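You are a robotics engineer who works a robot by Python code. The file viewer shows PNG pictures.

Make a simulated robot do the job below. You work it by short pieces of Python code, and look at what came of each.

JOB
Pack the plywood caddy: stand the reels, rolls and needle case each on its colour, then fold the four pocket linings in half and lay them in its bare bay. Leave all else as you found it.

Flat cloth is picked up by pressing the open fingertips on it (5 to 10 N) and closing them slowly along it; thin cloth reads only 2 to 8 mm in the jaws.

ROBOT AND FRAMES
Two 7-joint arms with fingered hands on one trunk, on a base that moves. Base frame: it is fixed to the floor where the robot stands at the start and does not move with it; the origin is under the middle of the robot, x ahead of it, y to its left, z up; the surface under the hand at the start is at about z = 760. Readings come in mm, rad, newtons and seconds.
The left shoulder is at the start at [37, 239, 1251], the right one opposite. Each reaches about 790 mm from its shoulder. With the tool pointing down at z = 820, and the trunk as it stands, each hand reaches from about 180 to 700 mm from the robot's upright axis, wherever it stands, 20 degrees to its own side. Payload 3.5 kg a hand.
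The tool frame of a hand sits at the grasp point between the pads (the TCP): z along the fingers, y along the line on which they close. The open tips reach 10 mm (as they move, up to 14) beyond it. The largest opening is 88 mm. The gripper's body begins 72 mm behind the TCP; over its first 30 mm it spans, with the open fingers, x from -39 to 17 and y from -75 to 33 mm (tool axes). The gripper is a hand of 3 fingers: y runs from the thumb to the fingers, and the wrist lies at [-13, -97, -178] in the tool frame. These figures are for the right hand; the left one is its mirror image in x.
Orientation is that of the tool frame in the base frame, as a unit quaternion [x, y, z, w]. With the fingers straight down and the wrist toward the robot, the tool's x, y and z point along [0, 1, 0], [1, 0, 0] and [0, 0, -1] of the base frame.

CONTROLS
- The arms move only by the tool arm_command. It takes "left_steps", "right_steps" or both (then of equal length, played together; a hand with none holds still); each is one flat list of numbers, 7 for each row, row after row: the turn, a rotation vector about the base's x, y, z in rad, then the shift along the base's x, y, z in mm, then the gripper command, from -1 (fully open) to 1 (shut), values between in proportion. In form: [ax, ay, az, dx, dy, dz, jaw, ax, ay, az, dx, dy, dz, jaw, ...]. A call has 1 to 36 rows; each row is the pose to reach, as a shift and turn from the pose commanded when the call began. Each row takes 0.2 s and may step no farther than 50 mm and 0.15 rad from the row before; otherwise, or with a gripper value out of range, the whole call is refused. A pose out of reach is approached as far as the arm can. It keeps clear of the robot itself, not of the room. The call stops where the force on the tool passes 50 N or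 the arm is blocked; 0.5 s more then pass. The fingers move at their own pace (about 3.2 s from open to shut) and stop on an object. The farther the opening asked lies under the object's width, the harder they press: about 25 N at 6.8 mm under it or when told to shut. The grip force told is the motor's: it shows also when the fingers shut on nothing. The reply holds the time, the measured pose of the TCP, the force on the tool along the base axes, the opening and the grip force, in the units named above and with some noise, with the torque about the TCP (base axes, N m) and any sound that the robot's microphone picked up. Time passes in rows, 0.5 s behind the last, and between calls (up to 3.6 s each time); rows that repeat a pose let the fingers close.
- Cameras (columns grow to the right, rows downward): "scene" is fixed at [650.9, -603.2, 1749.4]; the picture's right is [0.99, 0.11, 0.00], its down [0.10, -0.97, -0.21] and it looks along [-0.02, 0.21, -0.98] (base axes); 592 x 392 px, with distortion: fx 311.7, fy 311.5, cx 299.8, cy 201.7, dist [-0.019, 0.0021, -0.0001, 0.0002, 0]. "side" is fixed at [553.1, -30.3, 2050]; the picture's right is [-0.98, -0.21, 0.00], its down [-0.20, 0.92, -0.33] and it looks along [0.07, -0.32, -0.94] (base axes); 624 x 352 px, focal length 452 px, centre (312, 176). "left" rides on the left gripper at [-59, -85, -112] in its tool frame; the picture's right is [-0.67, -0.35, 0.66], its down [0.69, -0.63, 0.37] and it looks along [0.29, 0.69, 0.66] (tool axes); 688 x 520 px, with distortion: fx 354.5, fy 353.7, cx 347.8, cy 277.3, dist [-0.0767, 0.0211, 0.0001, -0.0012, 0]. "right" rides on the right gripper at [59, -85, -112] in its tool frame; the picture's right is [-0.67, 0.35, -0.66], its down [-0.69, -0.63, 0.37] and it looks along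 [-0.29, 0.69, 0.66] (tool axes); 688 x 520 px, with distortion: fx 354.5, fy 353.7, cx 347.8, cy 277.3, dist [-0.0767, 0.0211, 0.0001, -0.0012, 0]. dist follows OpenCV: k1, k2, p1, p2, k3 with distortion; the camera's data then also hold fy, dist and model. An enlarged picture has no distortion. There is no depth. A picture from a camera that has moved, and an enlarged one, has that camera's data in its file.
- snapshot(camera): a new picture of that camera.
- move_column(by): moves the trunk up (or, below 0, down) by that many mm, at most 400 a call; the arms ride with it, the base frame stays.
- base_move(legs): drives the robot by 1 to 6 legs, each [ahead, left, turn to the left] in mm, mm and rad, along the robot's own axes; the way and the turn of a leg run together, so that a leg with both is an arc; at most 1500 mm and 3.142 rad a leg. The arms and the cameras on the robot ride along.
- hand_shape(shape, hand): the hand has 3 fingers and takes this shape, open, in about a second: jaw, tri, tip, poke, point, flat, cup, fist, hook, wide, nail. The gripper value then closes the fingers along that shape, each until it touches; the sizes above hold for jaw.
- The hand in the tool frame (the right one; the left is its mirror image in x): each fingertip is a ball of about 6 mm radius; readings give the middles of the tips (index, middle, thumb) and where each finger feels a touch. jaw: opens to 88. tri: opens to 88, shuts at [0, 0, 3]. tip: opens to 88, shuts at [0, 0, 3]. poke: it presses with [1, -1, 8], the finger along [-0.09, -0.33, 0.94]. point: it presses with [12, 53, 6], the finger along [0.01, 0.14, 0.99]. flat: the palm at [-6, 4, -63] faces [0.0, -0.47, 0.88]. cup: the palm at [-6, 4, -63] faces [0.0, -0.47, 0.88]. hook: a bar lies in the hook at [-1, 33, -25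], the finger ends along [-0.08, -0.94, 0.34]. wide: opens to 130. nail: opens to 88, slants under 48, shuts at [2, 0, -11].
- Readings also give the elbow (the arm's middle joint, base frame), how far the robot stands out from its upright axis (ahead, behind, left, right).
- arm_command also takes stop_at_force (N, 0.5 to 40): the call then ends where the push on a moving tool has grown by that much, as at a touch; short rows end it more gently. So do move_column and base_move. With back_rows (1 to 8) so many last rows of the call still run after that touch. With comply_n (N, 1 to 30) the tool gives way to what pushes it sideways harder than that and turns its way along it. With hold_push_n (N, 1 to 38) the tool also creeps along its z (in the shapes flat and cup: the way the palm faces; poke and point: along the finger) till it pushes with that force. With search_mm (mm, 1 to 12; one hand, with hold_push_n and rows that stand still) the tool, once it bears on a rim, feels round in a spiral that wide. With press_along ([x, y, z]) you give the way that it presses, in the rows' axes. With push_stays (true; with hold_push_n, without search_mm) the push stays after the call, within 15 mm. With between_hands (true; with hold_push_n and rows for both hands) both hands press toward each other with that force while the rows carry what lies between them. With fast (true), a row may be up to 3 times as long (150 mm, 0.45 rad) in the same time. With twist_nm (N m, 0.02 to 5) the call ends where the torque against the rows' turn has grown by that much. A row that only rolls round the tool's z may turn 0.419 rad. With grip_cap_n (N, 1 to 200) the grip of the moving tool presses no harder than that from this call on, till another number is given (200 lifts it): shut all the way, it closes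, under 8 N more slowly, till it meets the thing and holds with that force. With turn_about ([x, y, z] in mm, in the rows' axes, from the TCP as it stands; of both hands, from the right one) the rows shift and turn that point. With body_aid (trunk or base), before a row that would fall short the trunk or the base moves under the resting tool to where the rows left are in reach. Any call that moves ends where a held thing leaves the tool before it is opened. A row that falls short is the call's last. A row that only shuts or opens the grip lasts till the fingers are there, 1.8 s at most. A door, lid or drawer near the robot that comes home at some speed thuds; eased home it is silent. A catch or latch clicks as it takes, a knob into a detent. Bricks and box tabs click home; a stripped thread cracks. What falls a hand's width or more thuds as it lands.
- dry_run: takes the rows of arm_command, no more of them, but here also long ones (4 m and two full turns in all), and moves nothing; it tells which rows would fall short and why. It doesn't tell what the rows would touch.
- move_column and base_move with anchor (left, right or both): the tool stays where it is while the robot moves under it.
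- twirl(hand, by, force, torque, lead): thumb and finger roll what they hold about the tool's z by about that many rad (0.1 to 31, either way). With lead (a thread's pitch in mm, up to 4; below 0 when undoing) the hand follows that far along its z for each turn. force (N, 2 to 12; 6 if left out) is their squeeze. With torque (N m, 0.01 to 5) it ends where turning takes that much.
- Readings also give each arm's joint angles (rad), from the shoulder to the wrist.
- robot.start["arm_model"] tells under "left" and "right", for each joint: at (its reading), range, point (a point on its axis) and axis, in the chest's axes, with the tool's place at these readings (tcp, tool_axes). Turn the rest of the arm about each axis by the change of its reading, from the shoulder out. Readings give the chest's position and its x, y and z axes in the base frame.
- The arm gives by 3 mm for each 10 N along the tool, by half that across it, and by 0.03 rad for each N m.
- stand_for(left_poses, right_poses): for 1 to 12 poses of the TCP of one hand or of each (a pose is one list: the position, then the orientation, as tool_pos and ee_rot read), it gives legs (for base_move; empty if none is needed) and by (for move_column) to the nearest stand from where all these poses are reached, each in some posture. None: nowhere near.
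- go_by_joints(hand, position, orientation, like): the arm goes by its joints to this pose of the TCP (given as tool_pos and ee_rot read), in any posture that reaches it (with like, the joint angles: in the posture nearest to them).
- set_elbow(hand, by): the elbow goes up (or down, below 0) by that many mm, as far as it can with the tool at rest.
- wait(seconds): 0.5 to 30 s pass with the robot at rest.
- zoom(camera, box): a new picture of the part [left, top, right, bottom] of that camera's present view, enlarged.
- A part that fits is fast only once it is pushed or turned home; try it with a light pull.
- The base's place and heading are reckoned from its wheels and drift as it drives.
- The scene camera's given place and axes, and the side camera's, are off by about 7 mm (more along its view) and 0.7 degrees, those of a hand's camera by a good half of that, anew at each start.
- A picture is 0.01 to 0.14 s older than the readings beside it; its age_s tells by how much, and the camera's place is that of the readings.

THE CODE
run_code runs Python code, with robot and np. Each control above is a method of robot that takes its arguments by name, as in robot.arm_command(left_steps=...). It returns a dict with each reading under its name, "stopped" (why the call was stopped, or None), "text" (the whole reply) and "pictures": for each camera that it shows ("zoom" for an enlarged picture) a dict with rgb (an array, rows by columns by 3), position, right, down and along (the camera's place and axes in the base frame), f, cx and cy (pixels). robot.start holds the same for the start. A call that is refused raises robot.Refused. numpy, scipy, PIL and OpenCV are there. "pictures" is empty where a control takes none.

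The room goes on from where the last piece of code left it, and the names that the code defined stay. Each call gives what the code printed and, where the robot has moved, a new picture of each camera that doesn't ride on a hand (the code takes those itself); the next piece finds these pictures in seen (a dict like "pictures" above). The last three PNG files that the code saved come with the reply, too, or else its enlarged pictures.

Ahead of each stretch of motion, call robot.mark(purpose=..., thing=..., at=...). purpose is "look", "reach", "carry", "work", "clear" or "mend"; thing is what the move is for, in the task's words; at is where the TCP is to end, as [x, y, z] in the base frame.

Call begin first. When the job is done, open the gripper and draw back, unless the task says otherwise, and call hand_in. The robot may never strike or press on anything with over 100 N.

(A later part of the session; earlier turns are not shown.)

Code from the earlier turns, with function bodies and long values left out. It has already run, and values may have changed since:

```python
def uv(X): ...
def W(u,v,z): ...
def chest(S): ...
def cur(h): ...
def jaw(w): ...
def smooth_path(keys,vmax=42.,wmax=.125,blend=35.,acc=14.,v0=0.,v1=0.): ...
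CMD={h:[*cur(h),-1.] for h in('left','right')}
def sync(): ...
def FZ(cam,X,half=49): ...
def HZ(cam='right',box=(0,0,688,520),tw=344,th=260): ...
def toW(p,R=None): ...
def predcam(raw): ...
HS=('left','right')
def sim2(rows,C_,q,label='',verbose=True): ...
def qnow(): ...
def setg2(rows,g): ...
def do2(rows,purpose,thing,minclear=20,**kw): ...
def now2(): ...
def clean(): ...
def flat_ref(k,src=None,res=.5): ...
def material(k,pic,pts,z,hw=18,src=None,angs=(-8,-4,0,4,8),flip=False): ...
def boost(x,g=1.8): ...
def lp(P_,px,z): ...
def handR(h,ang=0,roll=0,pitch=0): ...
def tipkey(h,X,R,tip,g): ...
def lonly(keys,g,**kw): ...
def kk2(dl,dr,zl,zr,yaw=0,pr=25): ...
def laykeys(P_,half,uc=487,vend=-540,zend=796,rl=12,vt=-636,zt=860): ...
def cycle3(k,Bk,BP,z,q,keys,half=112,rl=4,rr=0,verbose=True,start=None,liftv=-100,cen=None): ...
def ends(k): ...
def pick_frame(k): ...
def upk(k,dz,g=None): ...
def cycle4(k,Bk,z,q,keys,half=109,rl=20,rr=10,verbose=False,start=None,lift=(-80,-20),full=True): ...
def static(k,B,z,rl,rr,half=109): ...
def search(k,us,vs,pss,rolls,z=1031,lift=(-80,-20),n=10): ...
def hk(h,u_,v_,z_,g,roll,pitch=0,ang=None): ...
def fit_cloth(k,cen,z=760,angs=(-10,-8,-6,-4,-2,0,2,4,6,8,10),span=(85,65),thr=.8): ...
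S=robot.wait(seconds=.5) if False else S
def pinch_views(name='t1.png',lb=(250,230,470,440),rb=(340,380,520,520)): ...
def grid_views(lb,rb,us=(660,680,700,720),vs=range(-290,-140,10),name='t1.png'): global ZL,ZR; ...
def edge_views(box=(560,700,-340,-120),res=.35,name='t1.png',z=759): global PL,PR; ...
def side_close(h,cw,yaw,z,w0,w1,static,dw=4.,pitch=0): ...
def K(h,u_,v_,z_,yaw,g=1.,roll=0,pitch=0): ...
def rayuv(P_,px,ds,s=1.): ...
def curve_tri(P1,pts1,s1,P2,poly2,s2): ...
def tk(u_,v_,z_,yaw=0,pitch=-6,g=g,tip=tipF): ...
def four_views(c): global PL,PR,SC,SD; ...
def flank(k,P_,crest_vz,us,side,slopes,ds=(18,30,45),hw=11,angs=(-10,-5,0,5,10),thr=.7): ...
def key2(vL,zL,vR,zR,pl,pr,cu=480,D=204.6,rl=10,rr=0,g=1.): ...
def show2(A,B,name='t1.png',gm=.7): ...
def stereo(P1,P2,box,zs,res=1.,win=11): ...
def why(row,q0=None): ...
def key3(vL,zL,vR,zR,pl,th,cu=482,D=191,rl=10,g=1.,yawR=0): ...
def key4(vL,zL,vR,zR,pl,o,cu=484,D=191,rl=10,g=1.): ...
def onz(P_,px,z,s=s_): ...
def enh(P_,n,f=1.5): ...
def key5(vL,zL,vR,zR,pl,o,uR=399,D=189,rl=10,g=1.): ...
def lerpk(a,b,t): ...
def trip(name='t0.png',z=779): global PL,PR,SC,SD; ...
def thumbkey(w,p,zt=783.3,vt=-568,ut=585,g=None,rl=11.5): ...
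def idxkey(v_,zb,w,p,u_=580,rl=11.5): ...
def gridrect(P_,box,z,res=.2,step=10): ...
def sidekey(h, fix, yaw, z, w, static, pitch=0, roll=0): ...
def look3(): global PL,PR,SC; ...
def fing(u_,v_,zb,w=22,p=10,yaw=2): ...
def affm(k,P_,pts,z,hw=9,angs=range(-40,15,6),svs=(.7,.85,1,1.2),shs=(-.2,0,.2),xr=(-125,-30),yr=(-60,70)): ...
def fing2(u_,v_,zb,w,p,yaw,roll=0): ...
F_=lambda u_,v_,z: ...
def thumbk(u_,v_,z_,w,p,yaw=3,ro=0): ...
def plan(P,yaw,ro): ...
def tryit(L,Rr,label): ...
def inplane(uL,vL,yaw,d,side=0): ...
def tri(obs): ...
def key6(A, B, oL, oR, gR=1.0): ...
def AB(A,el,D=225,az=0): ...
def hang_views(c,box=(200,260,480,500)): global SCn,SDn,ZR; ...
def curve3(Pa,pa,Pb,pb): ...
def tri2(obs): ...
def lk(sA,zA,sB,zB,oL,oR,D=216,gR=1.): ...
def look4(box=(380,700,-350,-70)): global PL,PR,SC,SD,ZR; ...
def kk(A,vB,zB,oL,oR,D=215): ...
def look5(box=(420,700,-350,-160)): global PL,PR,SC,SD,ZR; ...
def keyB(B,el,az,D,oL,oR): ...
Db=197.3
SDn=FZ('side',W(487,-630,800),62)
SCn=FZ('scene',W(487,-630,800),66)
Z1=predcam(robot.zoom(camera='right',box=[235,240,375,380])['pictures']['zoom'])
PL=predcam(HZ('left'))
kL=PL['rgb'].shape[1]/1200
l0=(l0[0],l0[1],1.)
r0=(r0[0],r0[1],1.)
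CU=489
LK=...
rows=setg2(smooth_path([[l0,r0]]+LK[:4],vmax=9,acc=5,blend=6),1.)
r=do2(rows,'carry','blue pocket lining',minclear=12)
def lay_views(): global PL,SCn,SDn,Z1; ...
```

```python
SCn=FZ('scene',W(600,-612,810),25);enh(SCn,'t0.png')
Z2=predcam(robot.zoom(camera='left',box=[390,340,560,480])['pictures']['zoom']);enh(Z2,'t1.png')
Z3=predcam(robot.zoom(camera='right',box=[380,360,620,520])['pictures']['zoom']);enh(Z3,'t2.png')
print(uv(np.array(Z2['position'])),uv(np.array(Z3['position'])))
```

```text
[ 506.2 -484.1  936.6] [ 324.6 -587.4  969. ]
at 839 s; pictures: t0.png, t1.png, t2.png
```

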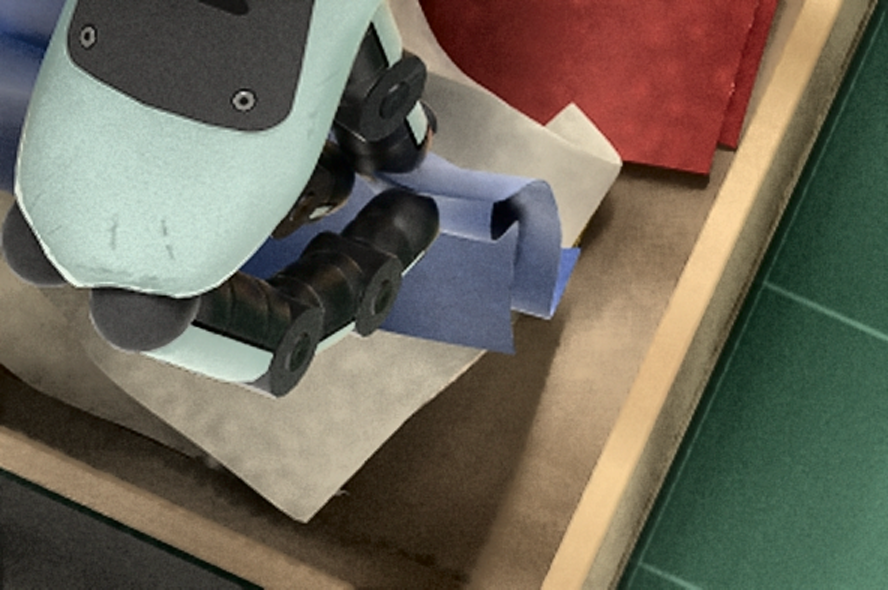

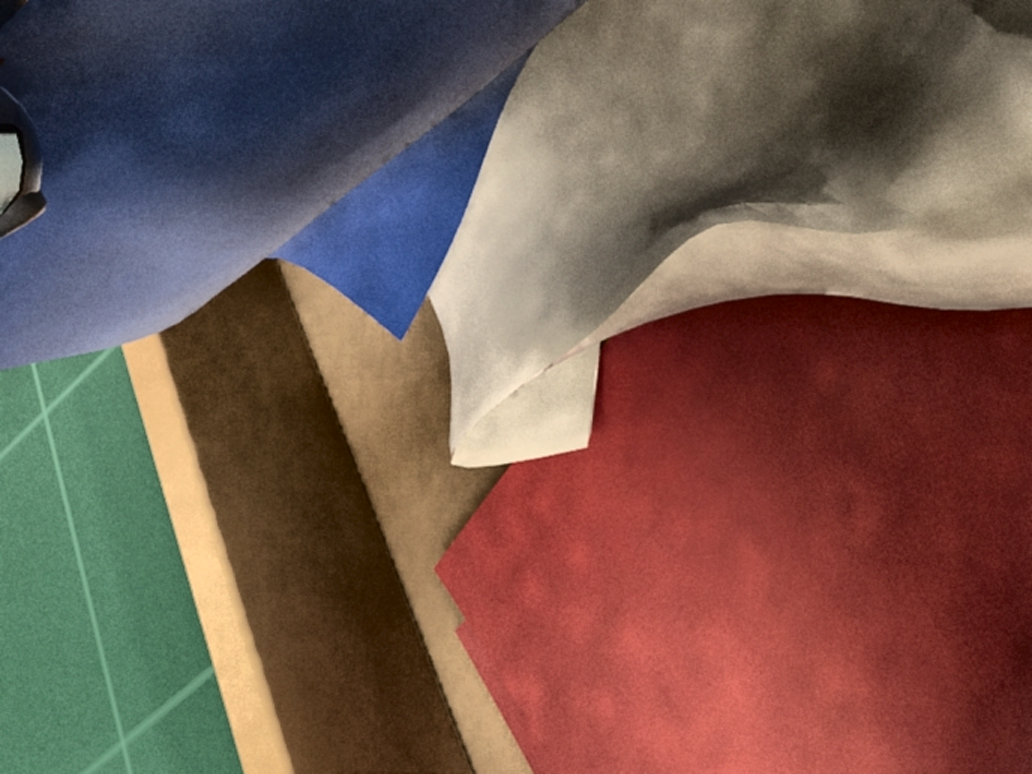

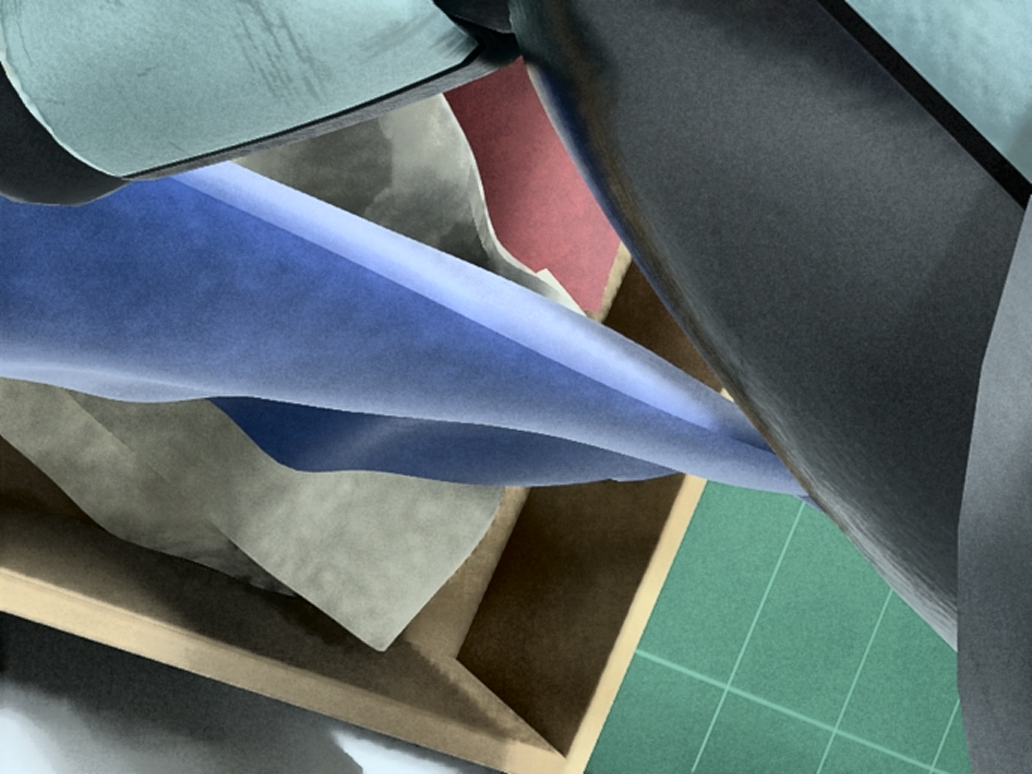

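```python
print('corner',tri([(Z2,(402,338)),(SCn,(578,248))]))
print('heel',[onz(SCn,(553,318),z,1/1.5).tolist() for z in (790,800,810)],[onz(Z2,(275,260),z,1/1.5).tolist() for z in (790,800,810)])
print('top corner',[onz(SCn,(513,353),z,1/1.5).tolist() for z in (785,795,805,850)],[onz(SCn,(515,228),z,1/1.5).tolist() for z in (850,865,875)],[onz(SCn,(492,203),z,1/1.5).tolist() for z in (850,865,875)],[onz(SCn,(545,185),z,1/1.5).tolist() for z in (830,850,865)])
for px in ((430,290),(470,200),(500,110),(530,50)): print(px,[onz(Z2,px,z,1/1.5).tolist() for z in (782,790)])
for px in ((210,400),(285,465),(360,470),(480,484),(615,480)): print(px,[onz(Z3,px,z,1/1.5).tolist() for z in (780,790,800)])
print('near bottom corner',[onz(Z1,(296,441),z,1/1.5).tolist() for z in (766,772)],'near top',[onz(Z1,(240,507),z,1/1.5).tolist() for z in (772,780,790)])
```

```text
corner (array([ 608., -604.,  777.]), [0.3, 0.3])
heel [[611.0, -612.0, 790.0], [613.0, -610.0, 800.0], [615.0, -608.0, 810.0]] [[610.0, -612.0, 790.0], [603.0, -604.0, 800.0], [596.0, -595.0, 810.0]]
top corner [[607.0, -621.0, 785.0], [609.0, -619.0, 795.0], [611.0, -616.0, 805.0], [619.0, -606.0, 850.0]] [[611.0, -589.0, 850.0], [614.0, -585.0, 865.0], [616.0, -583.0, 875.0]] [[606.0, -587.0, 850.0], [609.0, -583.0, 865.0], [611.0, -581.0, 875.0]] [[609.0, -585.0, 830.0], [613.0, -581.0, 850.0], [616.0, -578.0, 865.0]]
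(430, 290) [[599.0, -602.0, 782.0], [594.0, -596.0, 790.0]]
(470, 200) [[589.0, -607.0, 782.0], [585.0, -601.0, 790.0]]
(500, 110) [[581.0, -613.0, 782.0], [577.0, -607.0, 790.0]]
(530, 50) [[575.0, -616.0, 782.0], [571.0, -610.0, 790.0]]
(210, 400) [[521.0, -631.0, 780.0], [510.0, -629.0, 790.0], [500.0, -627.0, 800.0]]
(285, 465) [[543.0, -636.0, 780.0], [531.0, -634.0, 790.0], [520.0, -631.0, 800.0]]
(360, 470) [[561.0, -632.0, 780.0], [548.0, -630.0, 790.0], [536.0, -627.0, 800.0]]
(480, 484) [[591.0, -626.0, 780.0], [577.0, -624.0, 790.0], [563.0, -622.0, 800.0]]
(615, 480) [[627.0, -614.0, 780.0], [611.0, -613.0, 790.0], [595.0, -611.0, 800.0]]
near bottom corner [[370.0, -627.0, 766.0], [368.0, -626.0, 772.0]] near top [[365.0, -641.0, 772.0], [364.0, -639.0, 780.0], [362.0, -636.0, 790.0]]
at 839 s; pictures: none, as the robot has not moved
```

```python
sync();l0,r0=now2();l0=(l0[0],l0[1],1.);r0=(r0[0],r0[1],1.)
CU=488.5
LK=[key4(-573,855,-577,821,11,(-17,5,27),cu=CU,D=Db),key4(-552,833,-560,808,6,(-18,6,22),cu=CU,D=Db),key4(-533,806,-546,799,2,(-18,6,18),cu=CU,D=Db)]
rows=setg2(smooth_path([[l0,r0]]+LK,vmax=10,acc=5,blend=8),1.)
r=do2(rows,'carry','blue pocket lining',minclear=12)
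if r: lay_views()
```

```text
carry    n10 cl 18 self 76 mg 0.65 er 0.0 sg 1.13 v 0.05 L [1.36, 0.53, -0.63, 1.18, 1.25, -1.35, 0.27] [ 503. -168.  921.] R [1.67, 0.74, -1.25, 1.38, 2.2, -1.52, -0.67] [  77. -617. 1015.]
t=841.5 stopped=None
 left tcp(uvz) [ 577.7 -545.7  807.4] cmd [ 577.7 -546.3  807.1] F(uvz) [-1.1  0.1  0.3] gap 0.0 grip 14.0 elbow [ 500. -165.  924.] q [1.36, 0.538, -0.623, 1.196, 1.257, -1.368, 0.272] tips [[-6.2, -0.4, 3.7], [9.4, 1.1, 5.5], [1.0, -9.4, 4.1]]
 right tcp(uvz) [ 380.6 -553.1  800. ] cmd [ 380.6 -553.6  800.1] F(uvz) [ 0.6 -1.   0.5] gap 3.8 grip 13.9 elbow [  73.6 -614.6 1016. ] q [1.67, 0.735, -1.25, 1.384, 2.201, -1.529, -0.654] tips [[3.3, 5.5, 3.8], [-10.4, 5.9, 2.6], [-0.7, -5.3, 0.9]]
  >> left joints allow a turn about the tool's z of: [0.698, -1.92]
  >> right joints allow a turn about the tool's z of: [2.618, -1.745]
left [ 586.9 -532.4  806.3]
right [ 390.1 -545.5  798.9]
at 842 s; pictures: scene, side, t0.png, t1.png, t2.png
```

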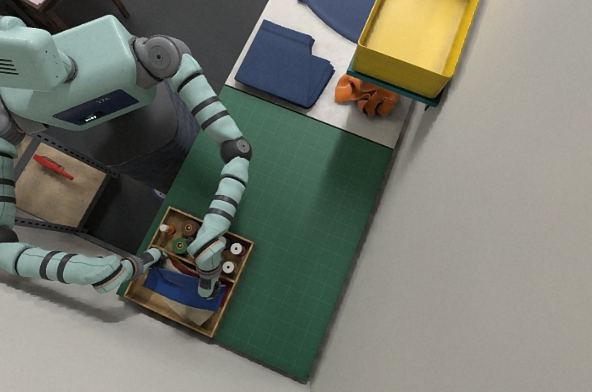

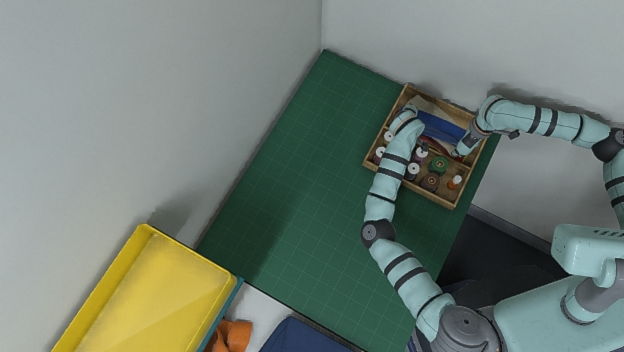

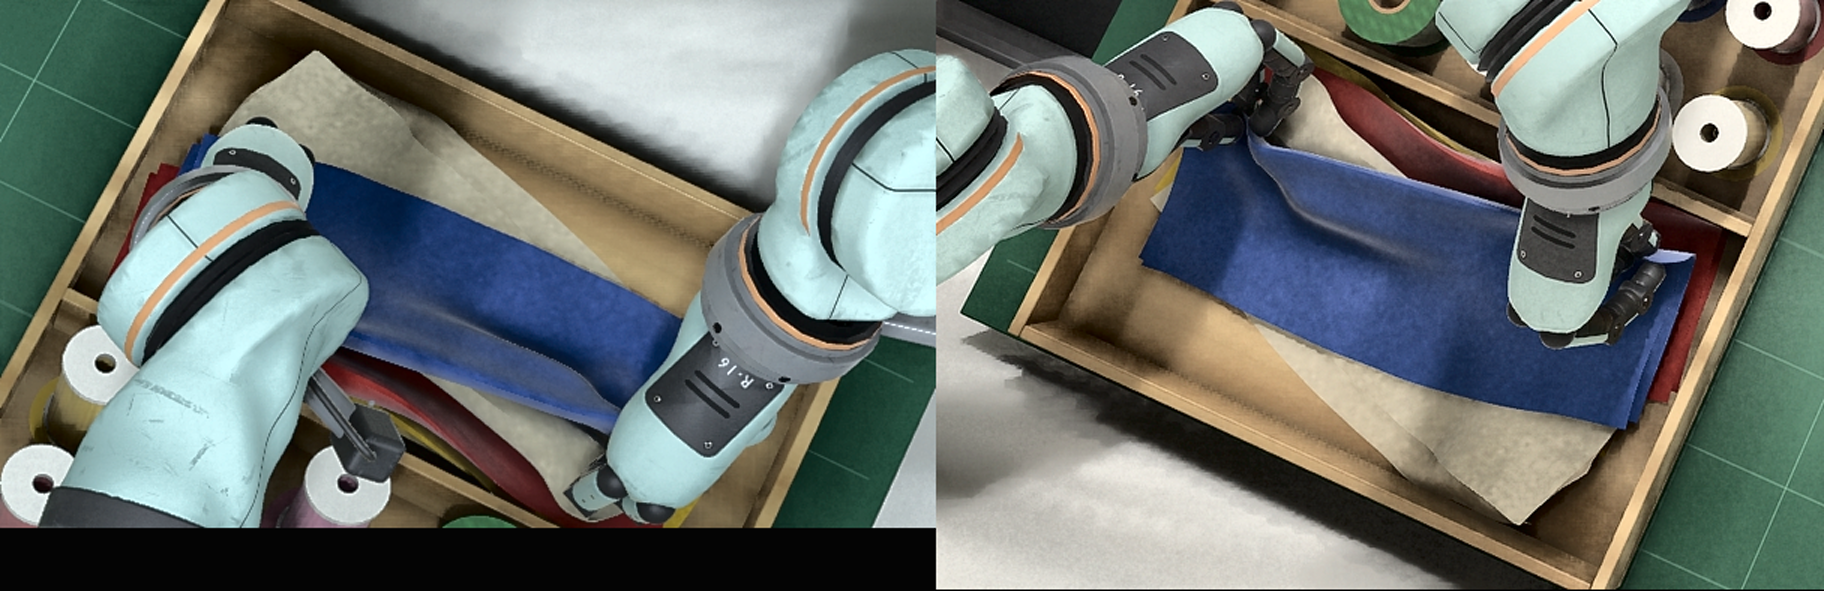

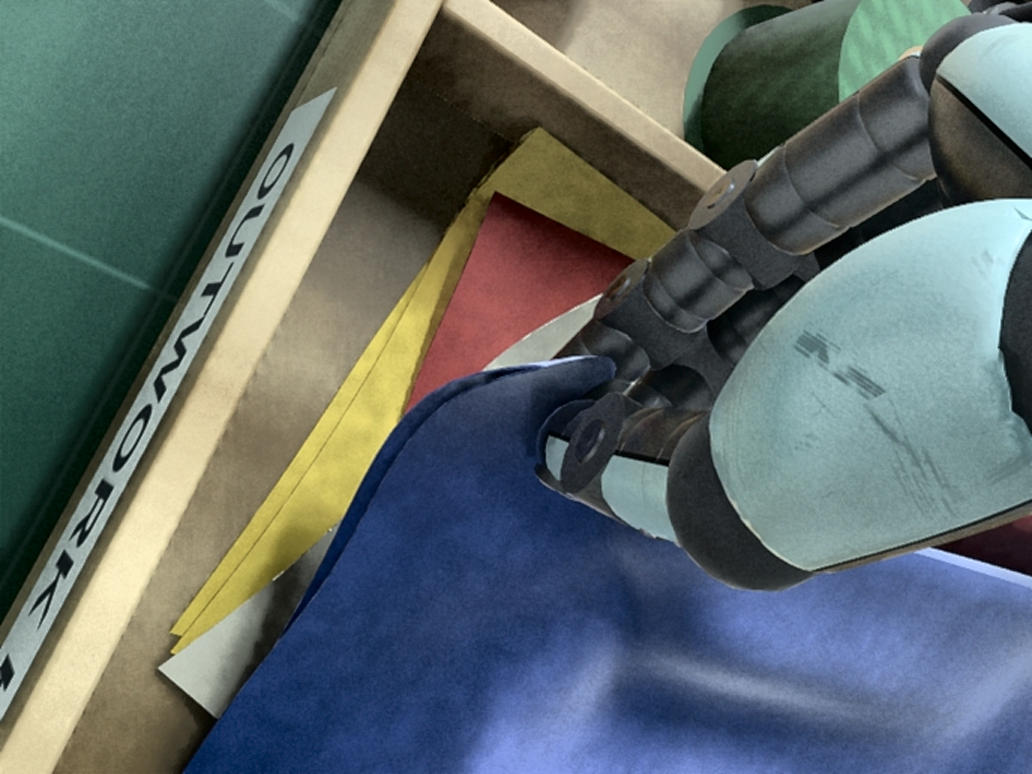

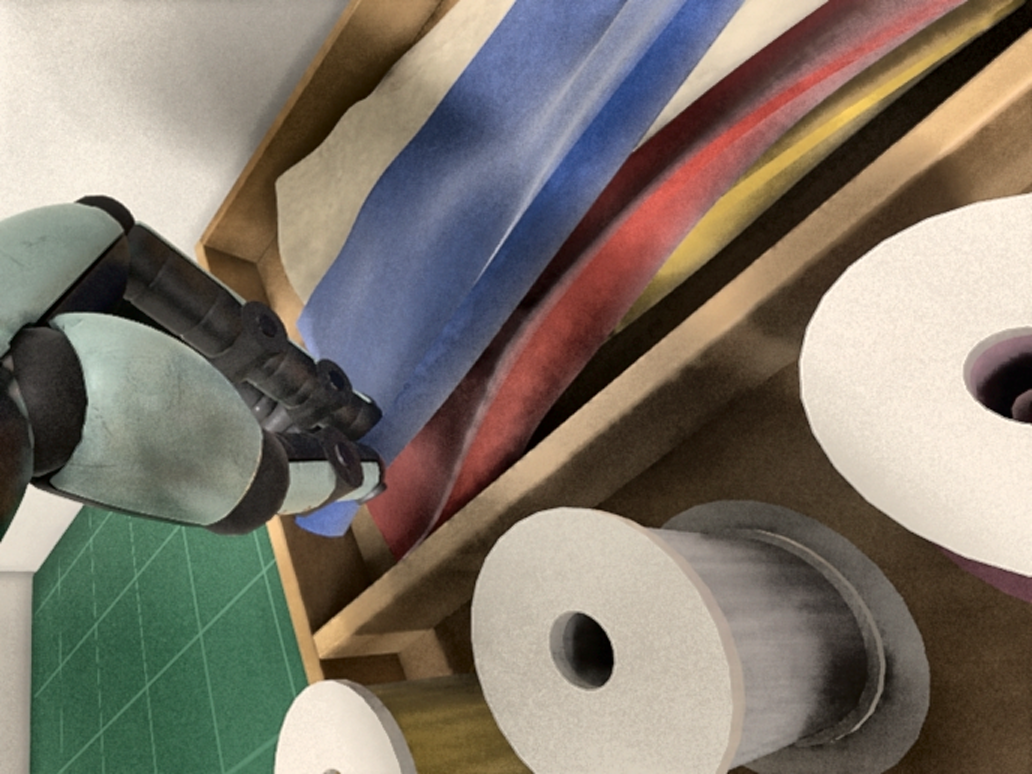

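```python
sync()
print(now2())
```

```text
[(array([ 397.7, -688. ,  807.4]), array([[ 1. , -0.3,  0.2],
       [-0.2, -1. , -0.1],
       [ 0.2,  0. , -1. ]]), 1.0), (array([ 206.7, -638.8,  800. ]), array([[-0.8,  0.6, -0.1],
       [ 0.6,  0.8, -0.3],
       [-0.1, -0.3, -0.9]]), 1.0)]
at 842 s; pictures: none, as the robot has not moved
```

```python
lay_views()
print(S['text'])
```

```text
left [ 586.9 -532.4  806.3]
right [ 390.1 -545.5  798.9]
clock: 841.5
left_tool_pos: [397.7, -688.0, 807.4]
left_ee_rot: [0.988, -0.125, 0.086, 0.025]
left_wrist_force: [-1.0, 0.4, 0.3]
left_wrist_torque: [-0.11, 0.06, 0.1]
left_finger_gap: 0.0
left_grasp_force: 14.0
left_shape: jaw
left_fingertips: [[-6.2, -0.4, 3.7], [9.4, 1.1, 5.5], [1.0, -9.4, 4.1]]
left_joint angles: [1.36, 0.538, -0.623, 1.196, 1.257, -1.368, 0.272]
left_elbow: [432.0, -301.0, 924.0]
right_tool_pos: [206.7, -638.8, 800.0]
right_ee_rot: [0.298, 0.94, -0.166, 0.001]
right_wrist_force: [0.3, -1.1, 0.5]
right_wrist_torque: [0.01, -0.28, 0.0]
right_finger_gap: 3.8
right_grasp_force: 13.9
right_shape: jaw
right_fingertips: [[3.3, 5.5, 3.8], [-10.4, 5.9, 2.6], [-0.7, -5.3, 0.9]]
right_joint angles: [1.67, 0.735, -1.25, 1.384, 2.201, -1.529, -0.654]
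right_elbow: [-105.0, -610.0, 1016.0]
left joints allow a turn about the tool's z of: [0.698, -1.92]
right joints allow a turn about the tool's z of: [2.618, -1.745]
trunk travel left (down, up): [-120.0, 335.0]
robot x, y, heading: [-17.6, -96.7, -1.072]
stands out: [750.0, 260.0, 380.0, 380.0]
chest position: [10.6, -152.6, 1031.6]
chest axes: [[0.456, -0.8393, -0.2962], [0.8787, 0.4774, -0.0001], [0.1414, -0.2602, 0.9551]]
at 842 s; pictures: t0.png, t1.png, t2.png
```

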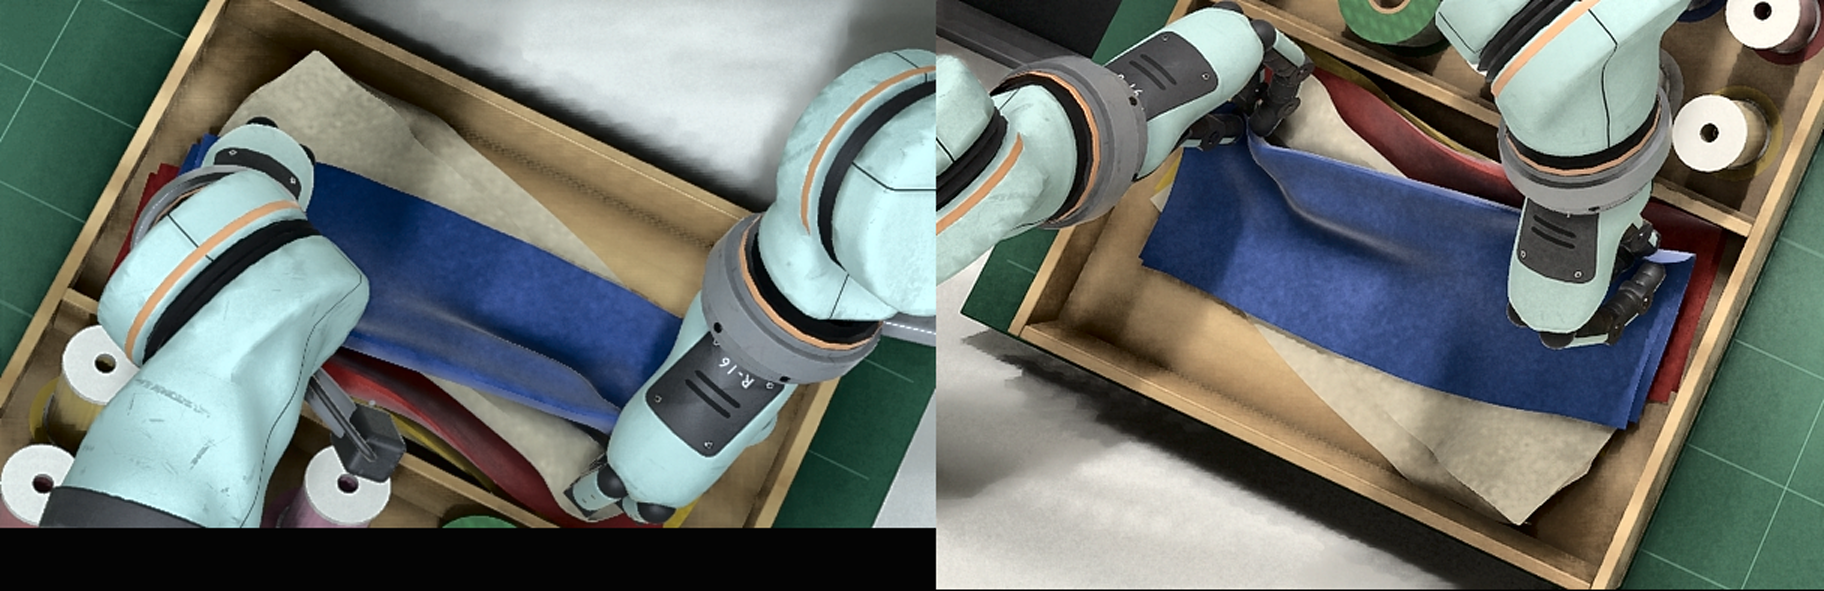

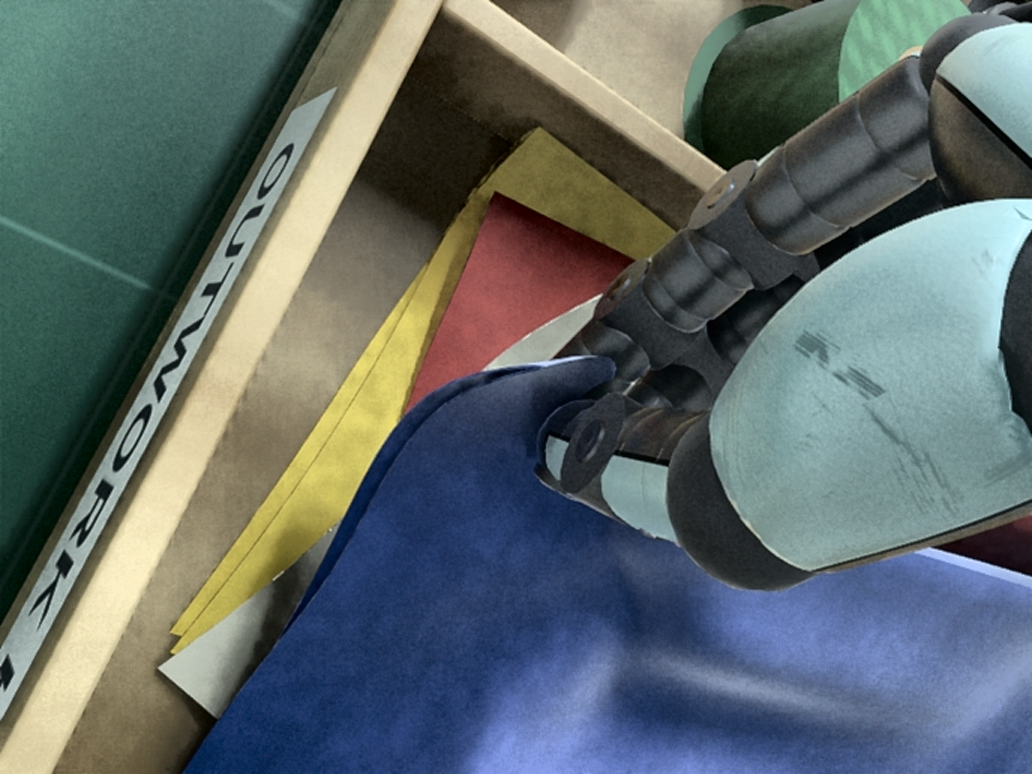

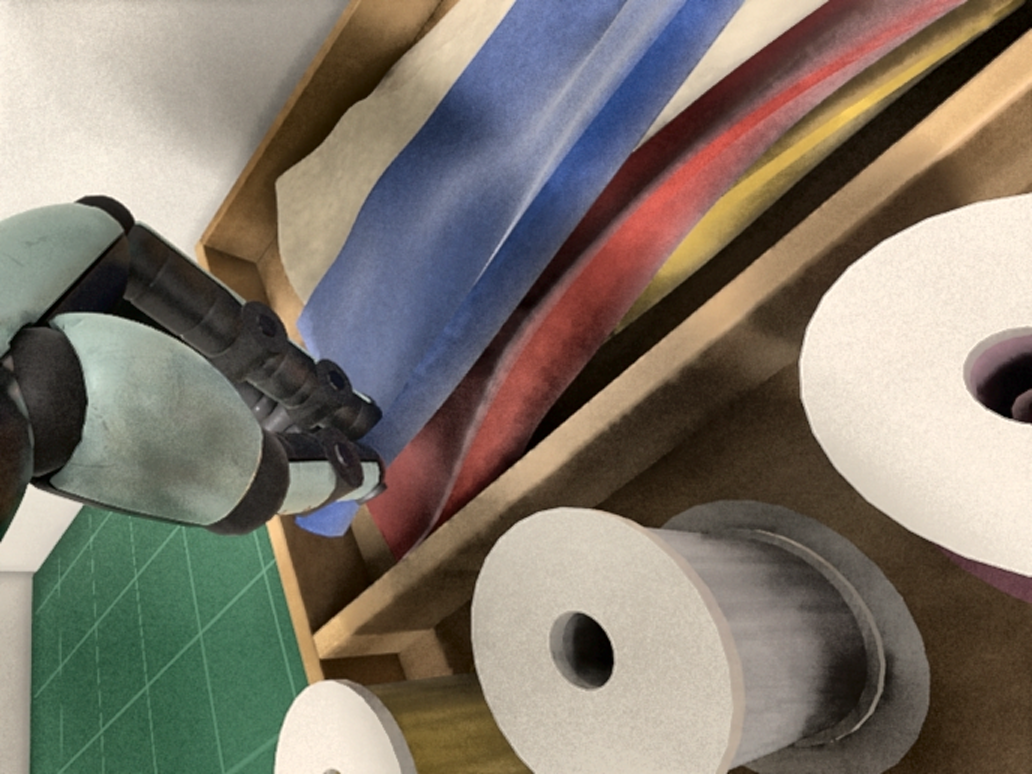

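```python
k0=[[*cur(h),1.] for h in HS];k0=[tuple(k) for k in k0]
k1=key4(-528,795,-544,795,6,(-18,6,18),cu=488.5,D=Db)
rows=smooth_path([k0,k1],vmax=6,acc=3,blend=3)
print(len(rows))
r=do2(rows,'carry','blue pocket lining',minclear=12,stop_at_force=6)
lay_views()
```

```text
4
carry    n 4 cl 18 self 82 mg 0.67 er 0.0 sg 1.13 v 0.03 L [1.29, 0.55, -0.61, 1.27, 1.18, -1.27, 0.28] [ 505. -150.  904.] R [1.66, 0.73, -1.25, 1.38, 2.19, -1.52, -0.67] [  78. -616. 1012.]
t=843.0 stopped=None
 left tcp(uvz) [ 577.2 -540.8  795.9] cmd [ 577.8 -541.3  796.1] F(uvz) [-0.8 -0.4  0.7] gap 0.0 grip 14.0 elbow [ 501.8 -146.7  905. ] q [1.279, 0.562, -0.606, 1.281, 1.189, -1.272, 0.283] tips [[-6.2, -0.4, 3.7], [9.4, 1.1, 5.5], [1.0, -9.4, 4.1]]
 right tcp(uvz) [ 381.2 -552.2  796.2] cmd [ 380.8 -551.6  796.1] F(uvz) [ 1.2 -0.4 -0.2] gap 3.8 grip 14.1 elbow [  74.6 -614.3 1014. ] q [1.665, 0.73, -1.251, 1.381, 2.194, -1.524, -0.658] tips [[3.3, 5.5, 3.8], [-10.4, 5.9, 2.6], [-0.7, -5.3, 0.9]]
  >> left joints allow a turn about the tool's z of: [0.873, -2.094]
  >> right joints allow a turn about the tool's z of: [2.618, -1.92]
left [ 586.2 -527.6  794.8]
right [ 390.6 -544.6  795.1]
at 843 s; pictures: scene, side, t0.png, t1.png, t2.png
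```

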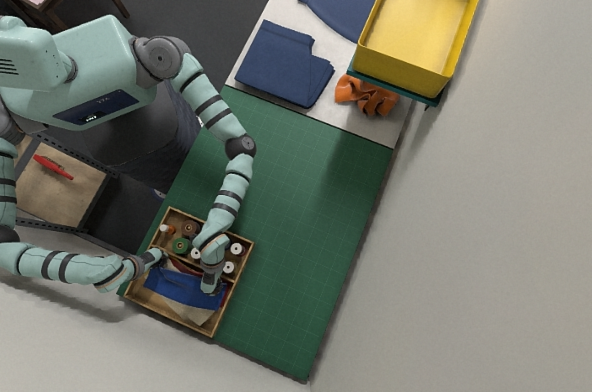

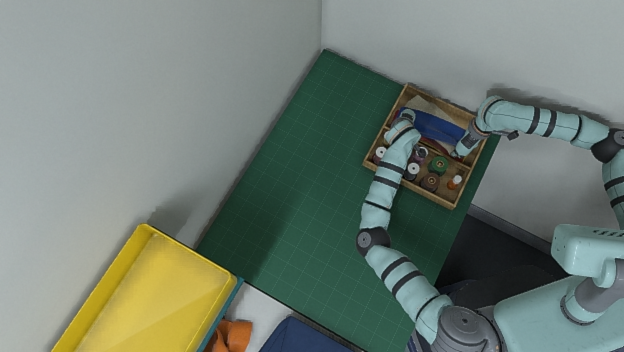

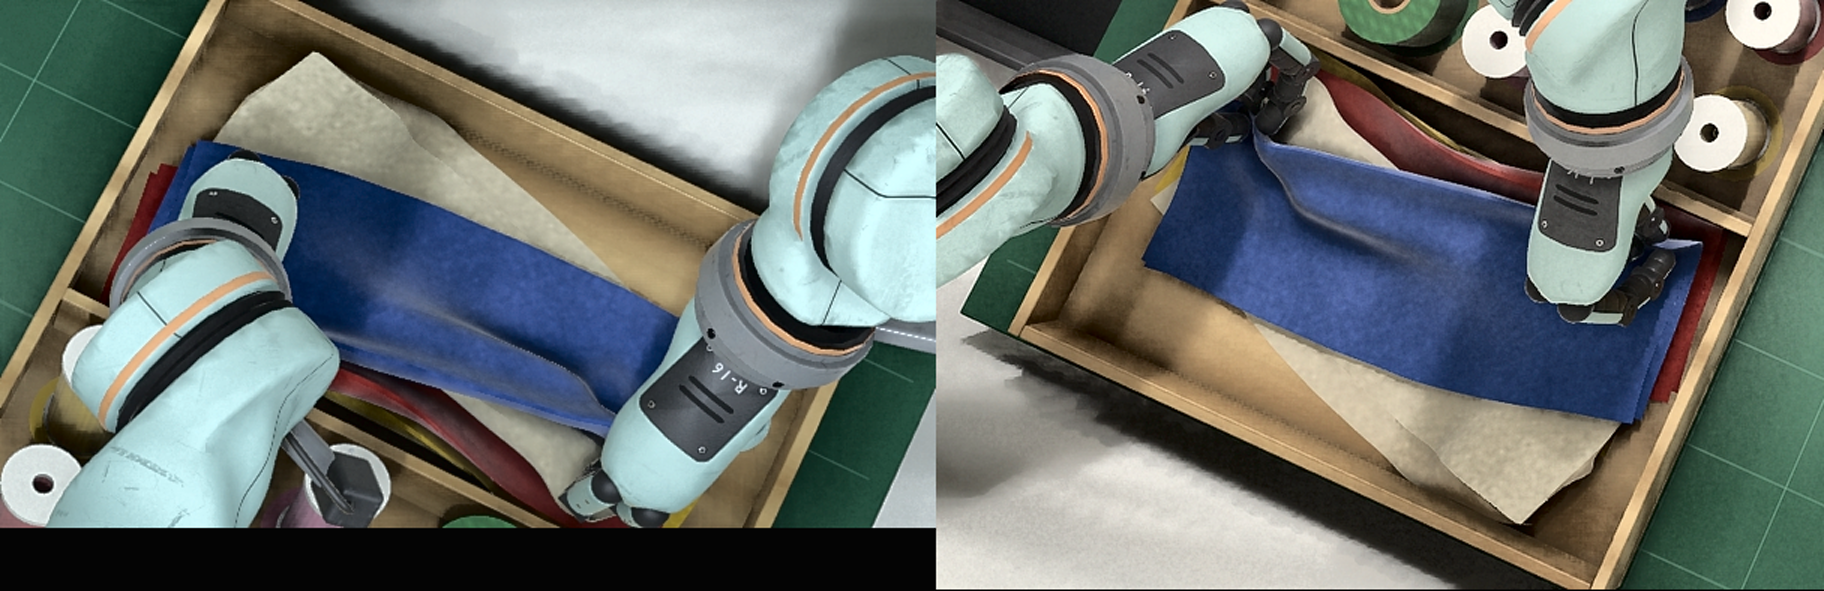

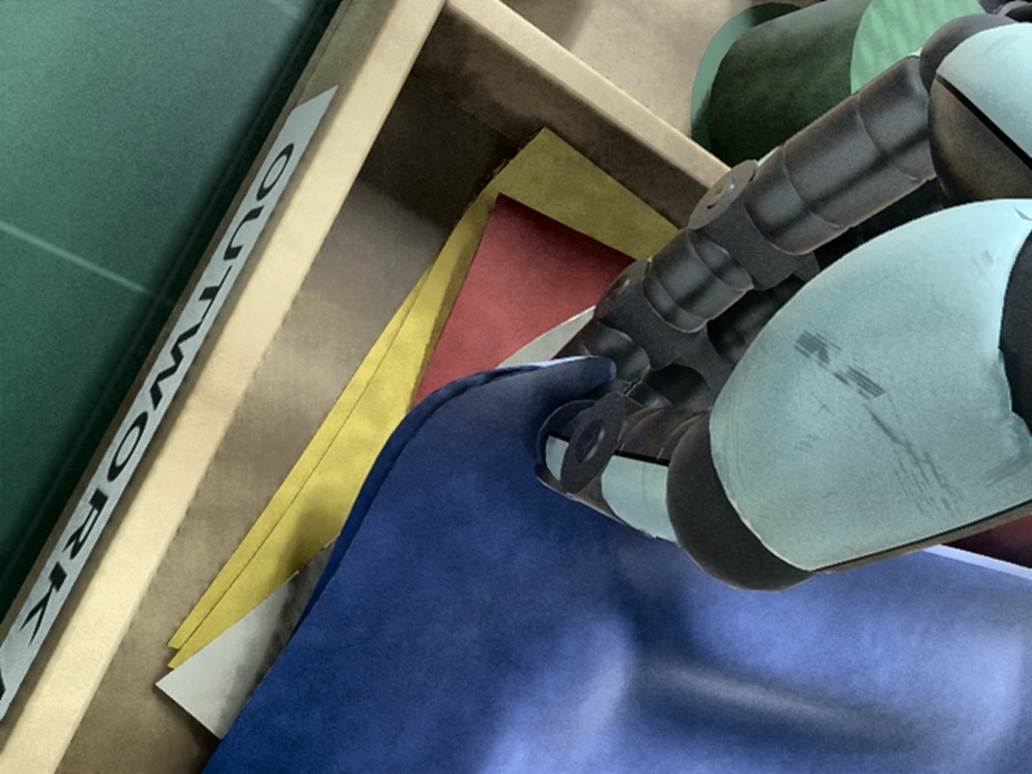

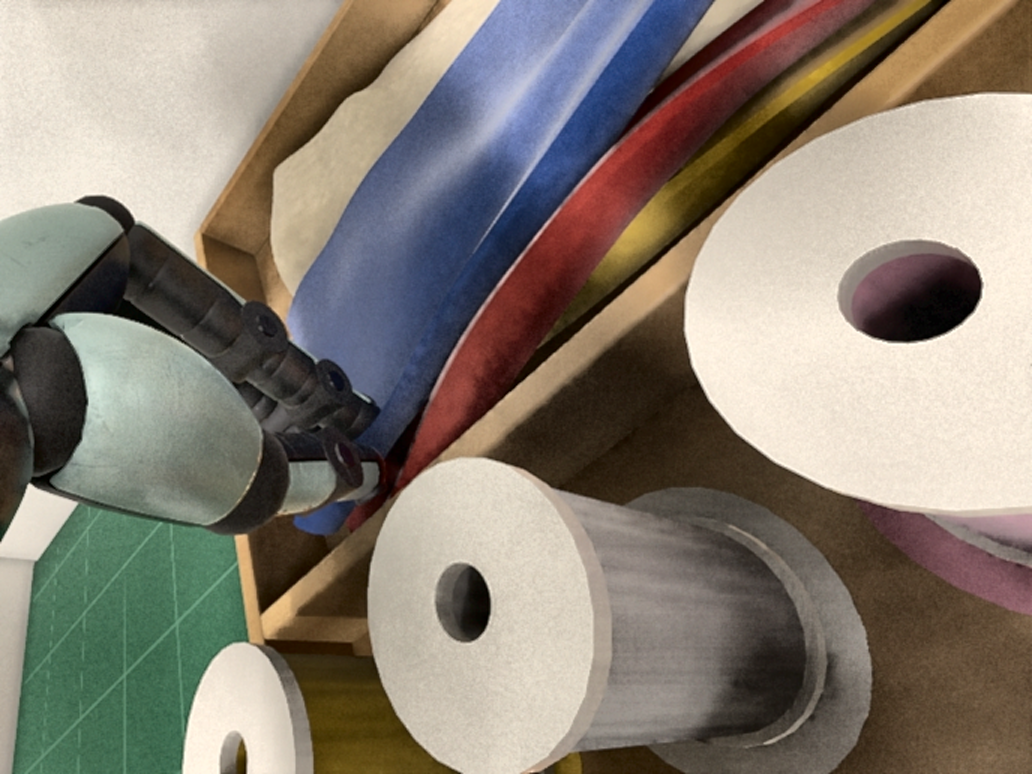

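```python
sync()
k0=[(CMD[h][0].copy(),CMD[h][1].copy(),1.) for h in HS]
gL,gR=jaw(18),jaw(20)
ko=[upk(k0[0],0,gL),upk(k0[1],0,gR)]
k1=[upk(k0[0],45,gL),upk(k0[1],45,gR)]
rows=[ko]+smooth_path([ko,k1],vmax=14,acc=4,blend=3)
print(len(rows))
r=do2(rows,'clear','blue pocket lining',minclear=12)
lay_views()
```

```text
7
clear    n 7 cl 18 self 83 mg 0.58 er 0.0 sg 1.11 v 0.03 L [1.35, 0.58, -0.59, 1.3, 1.26, -1.37, 0.33] [ 512. -154.  924.] R [1.74, 0.76, -1.24, 1.39, 2.28, -1.59, -0.62] [  78. -617. 1038.]
t=845.5 stopped=None
 left tcp(uvz) [ 577.  -540.8  840.8] cmd [ 577.2 -540.8  840.9] F(uvz) [-0.1 -0.7  0.7] gap 18.5 grip 0.0 elbow [ 509.6 -151.7  927. ] q [1.346, 0.59, -0.586, 1.311, 1.264, -1.377, 0.339] tips [[-4.2, 15.4, 3.2], [9.2, 15.1, 2.5], [-0.6, -15.4, 1.6]]
 right tcp(uvz) [ 380.5 -552.4  841.3] cmd [ 381.2 -552.2  841.2] F(uvz) [-0.4  0.4 -1.4] gap 20.3 grip 0.0 elbow [  73.9 -615.5 1039. ] q [1.738, 0.757, -1.232, 1.388, 2.292, -1.604, -0.611] tips [[5.2, 15.5, 2.3], [-8.6, 16.9, 3.0], [-0.1, -16.7, 1.8]]
  >> left joints allow a turn about the tool's z of: [0.873, -2.094]
  >> right joints allow a turn about the tool's z of: [2.618, -1.047]
left [ 586.1 -527.5  839.7]
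right [ 389.9 -544.8  840.2]
at 846 s; pictures: scene, side, t0.png, t1.png, t2.png
```

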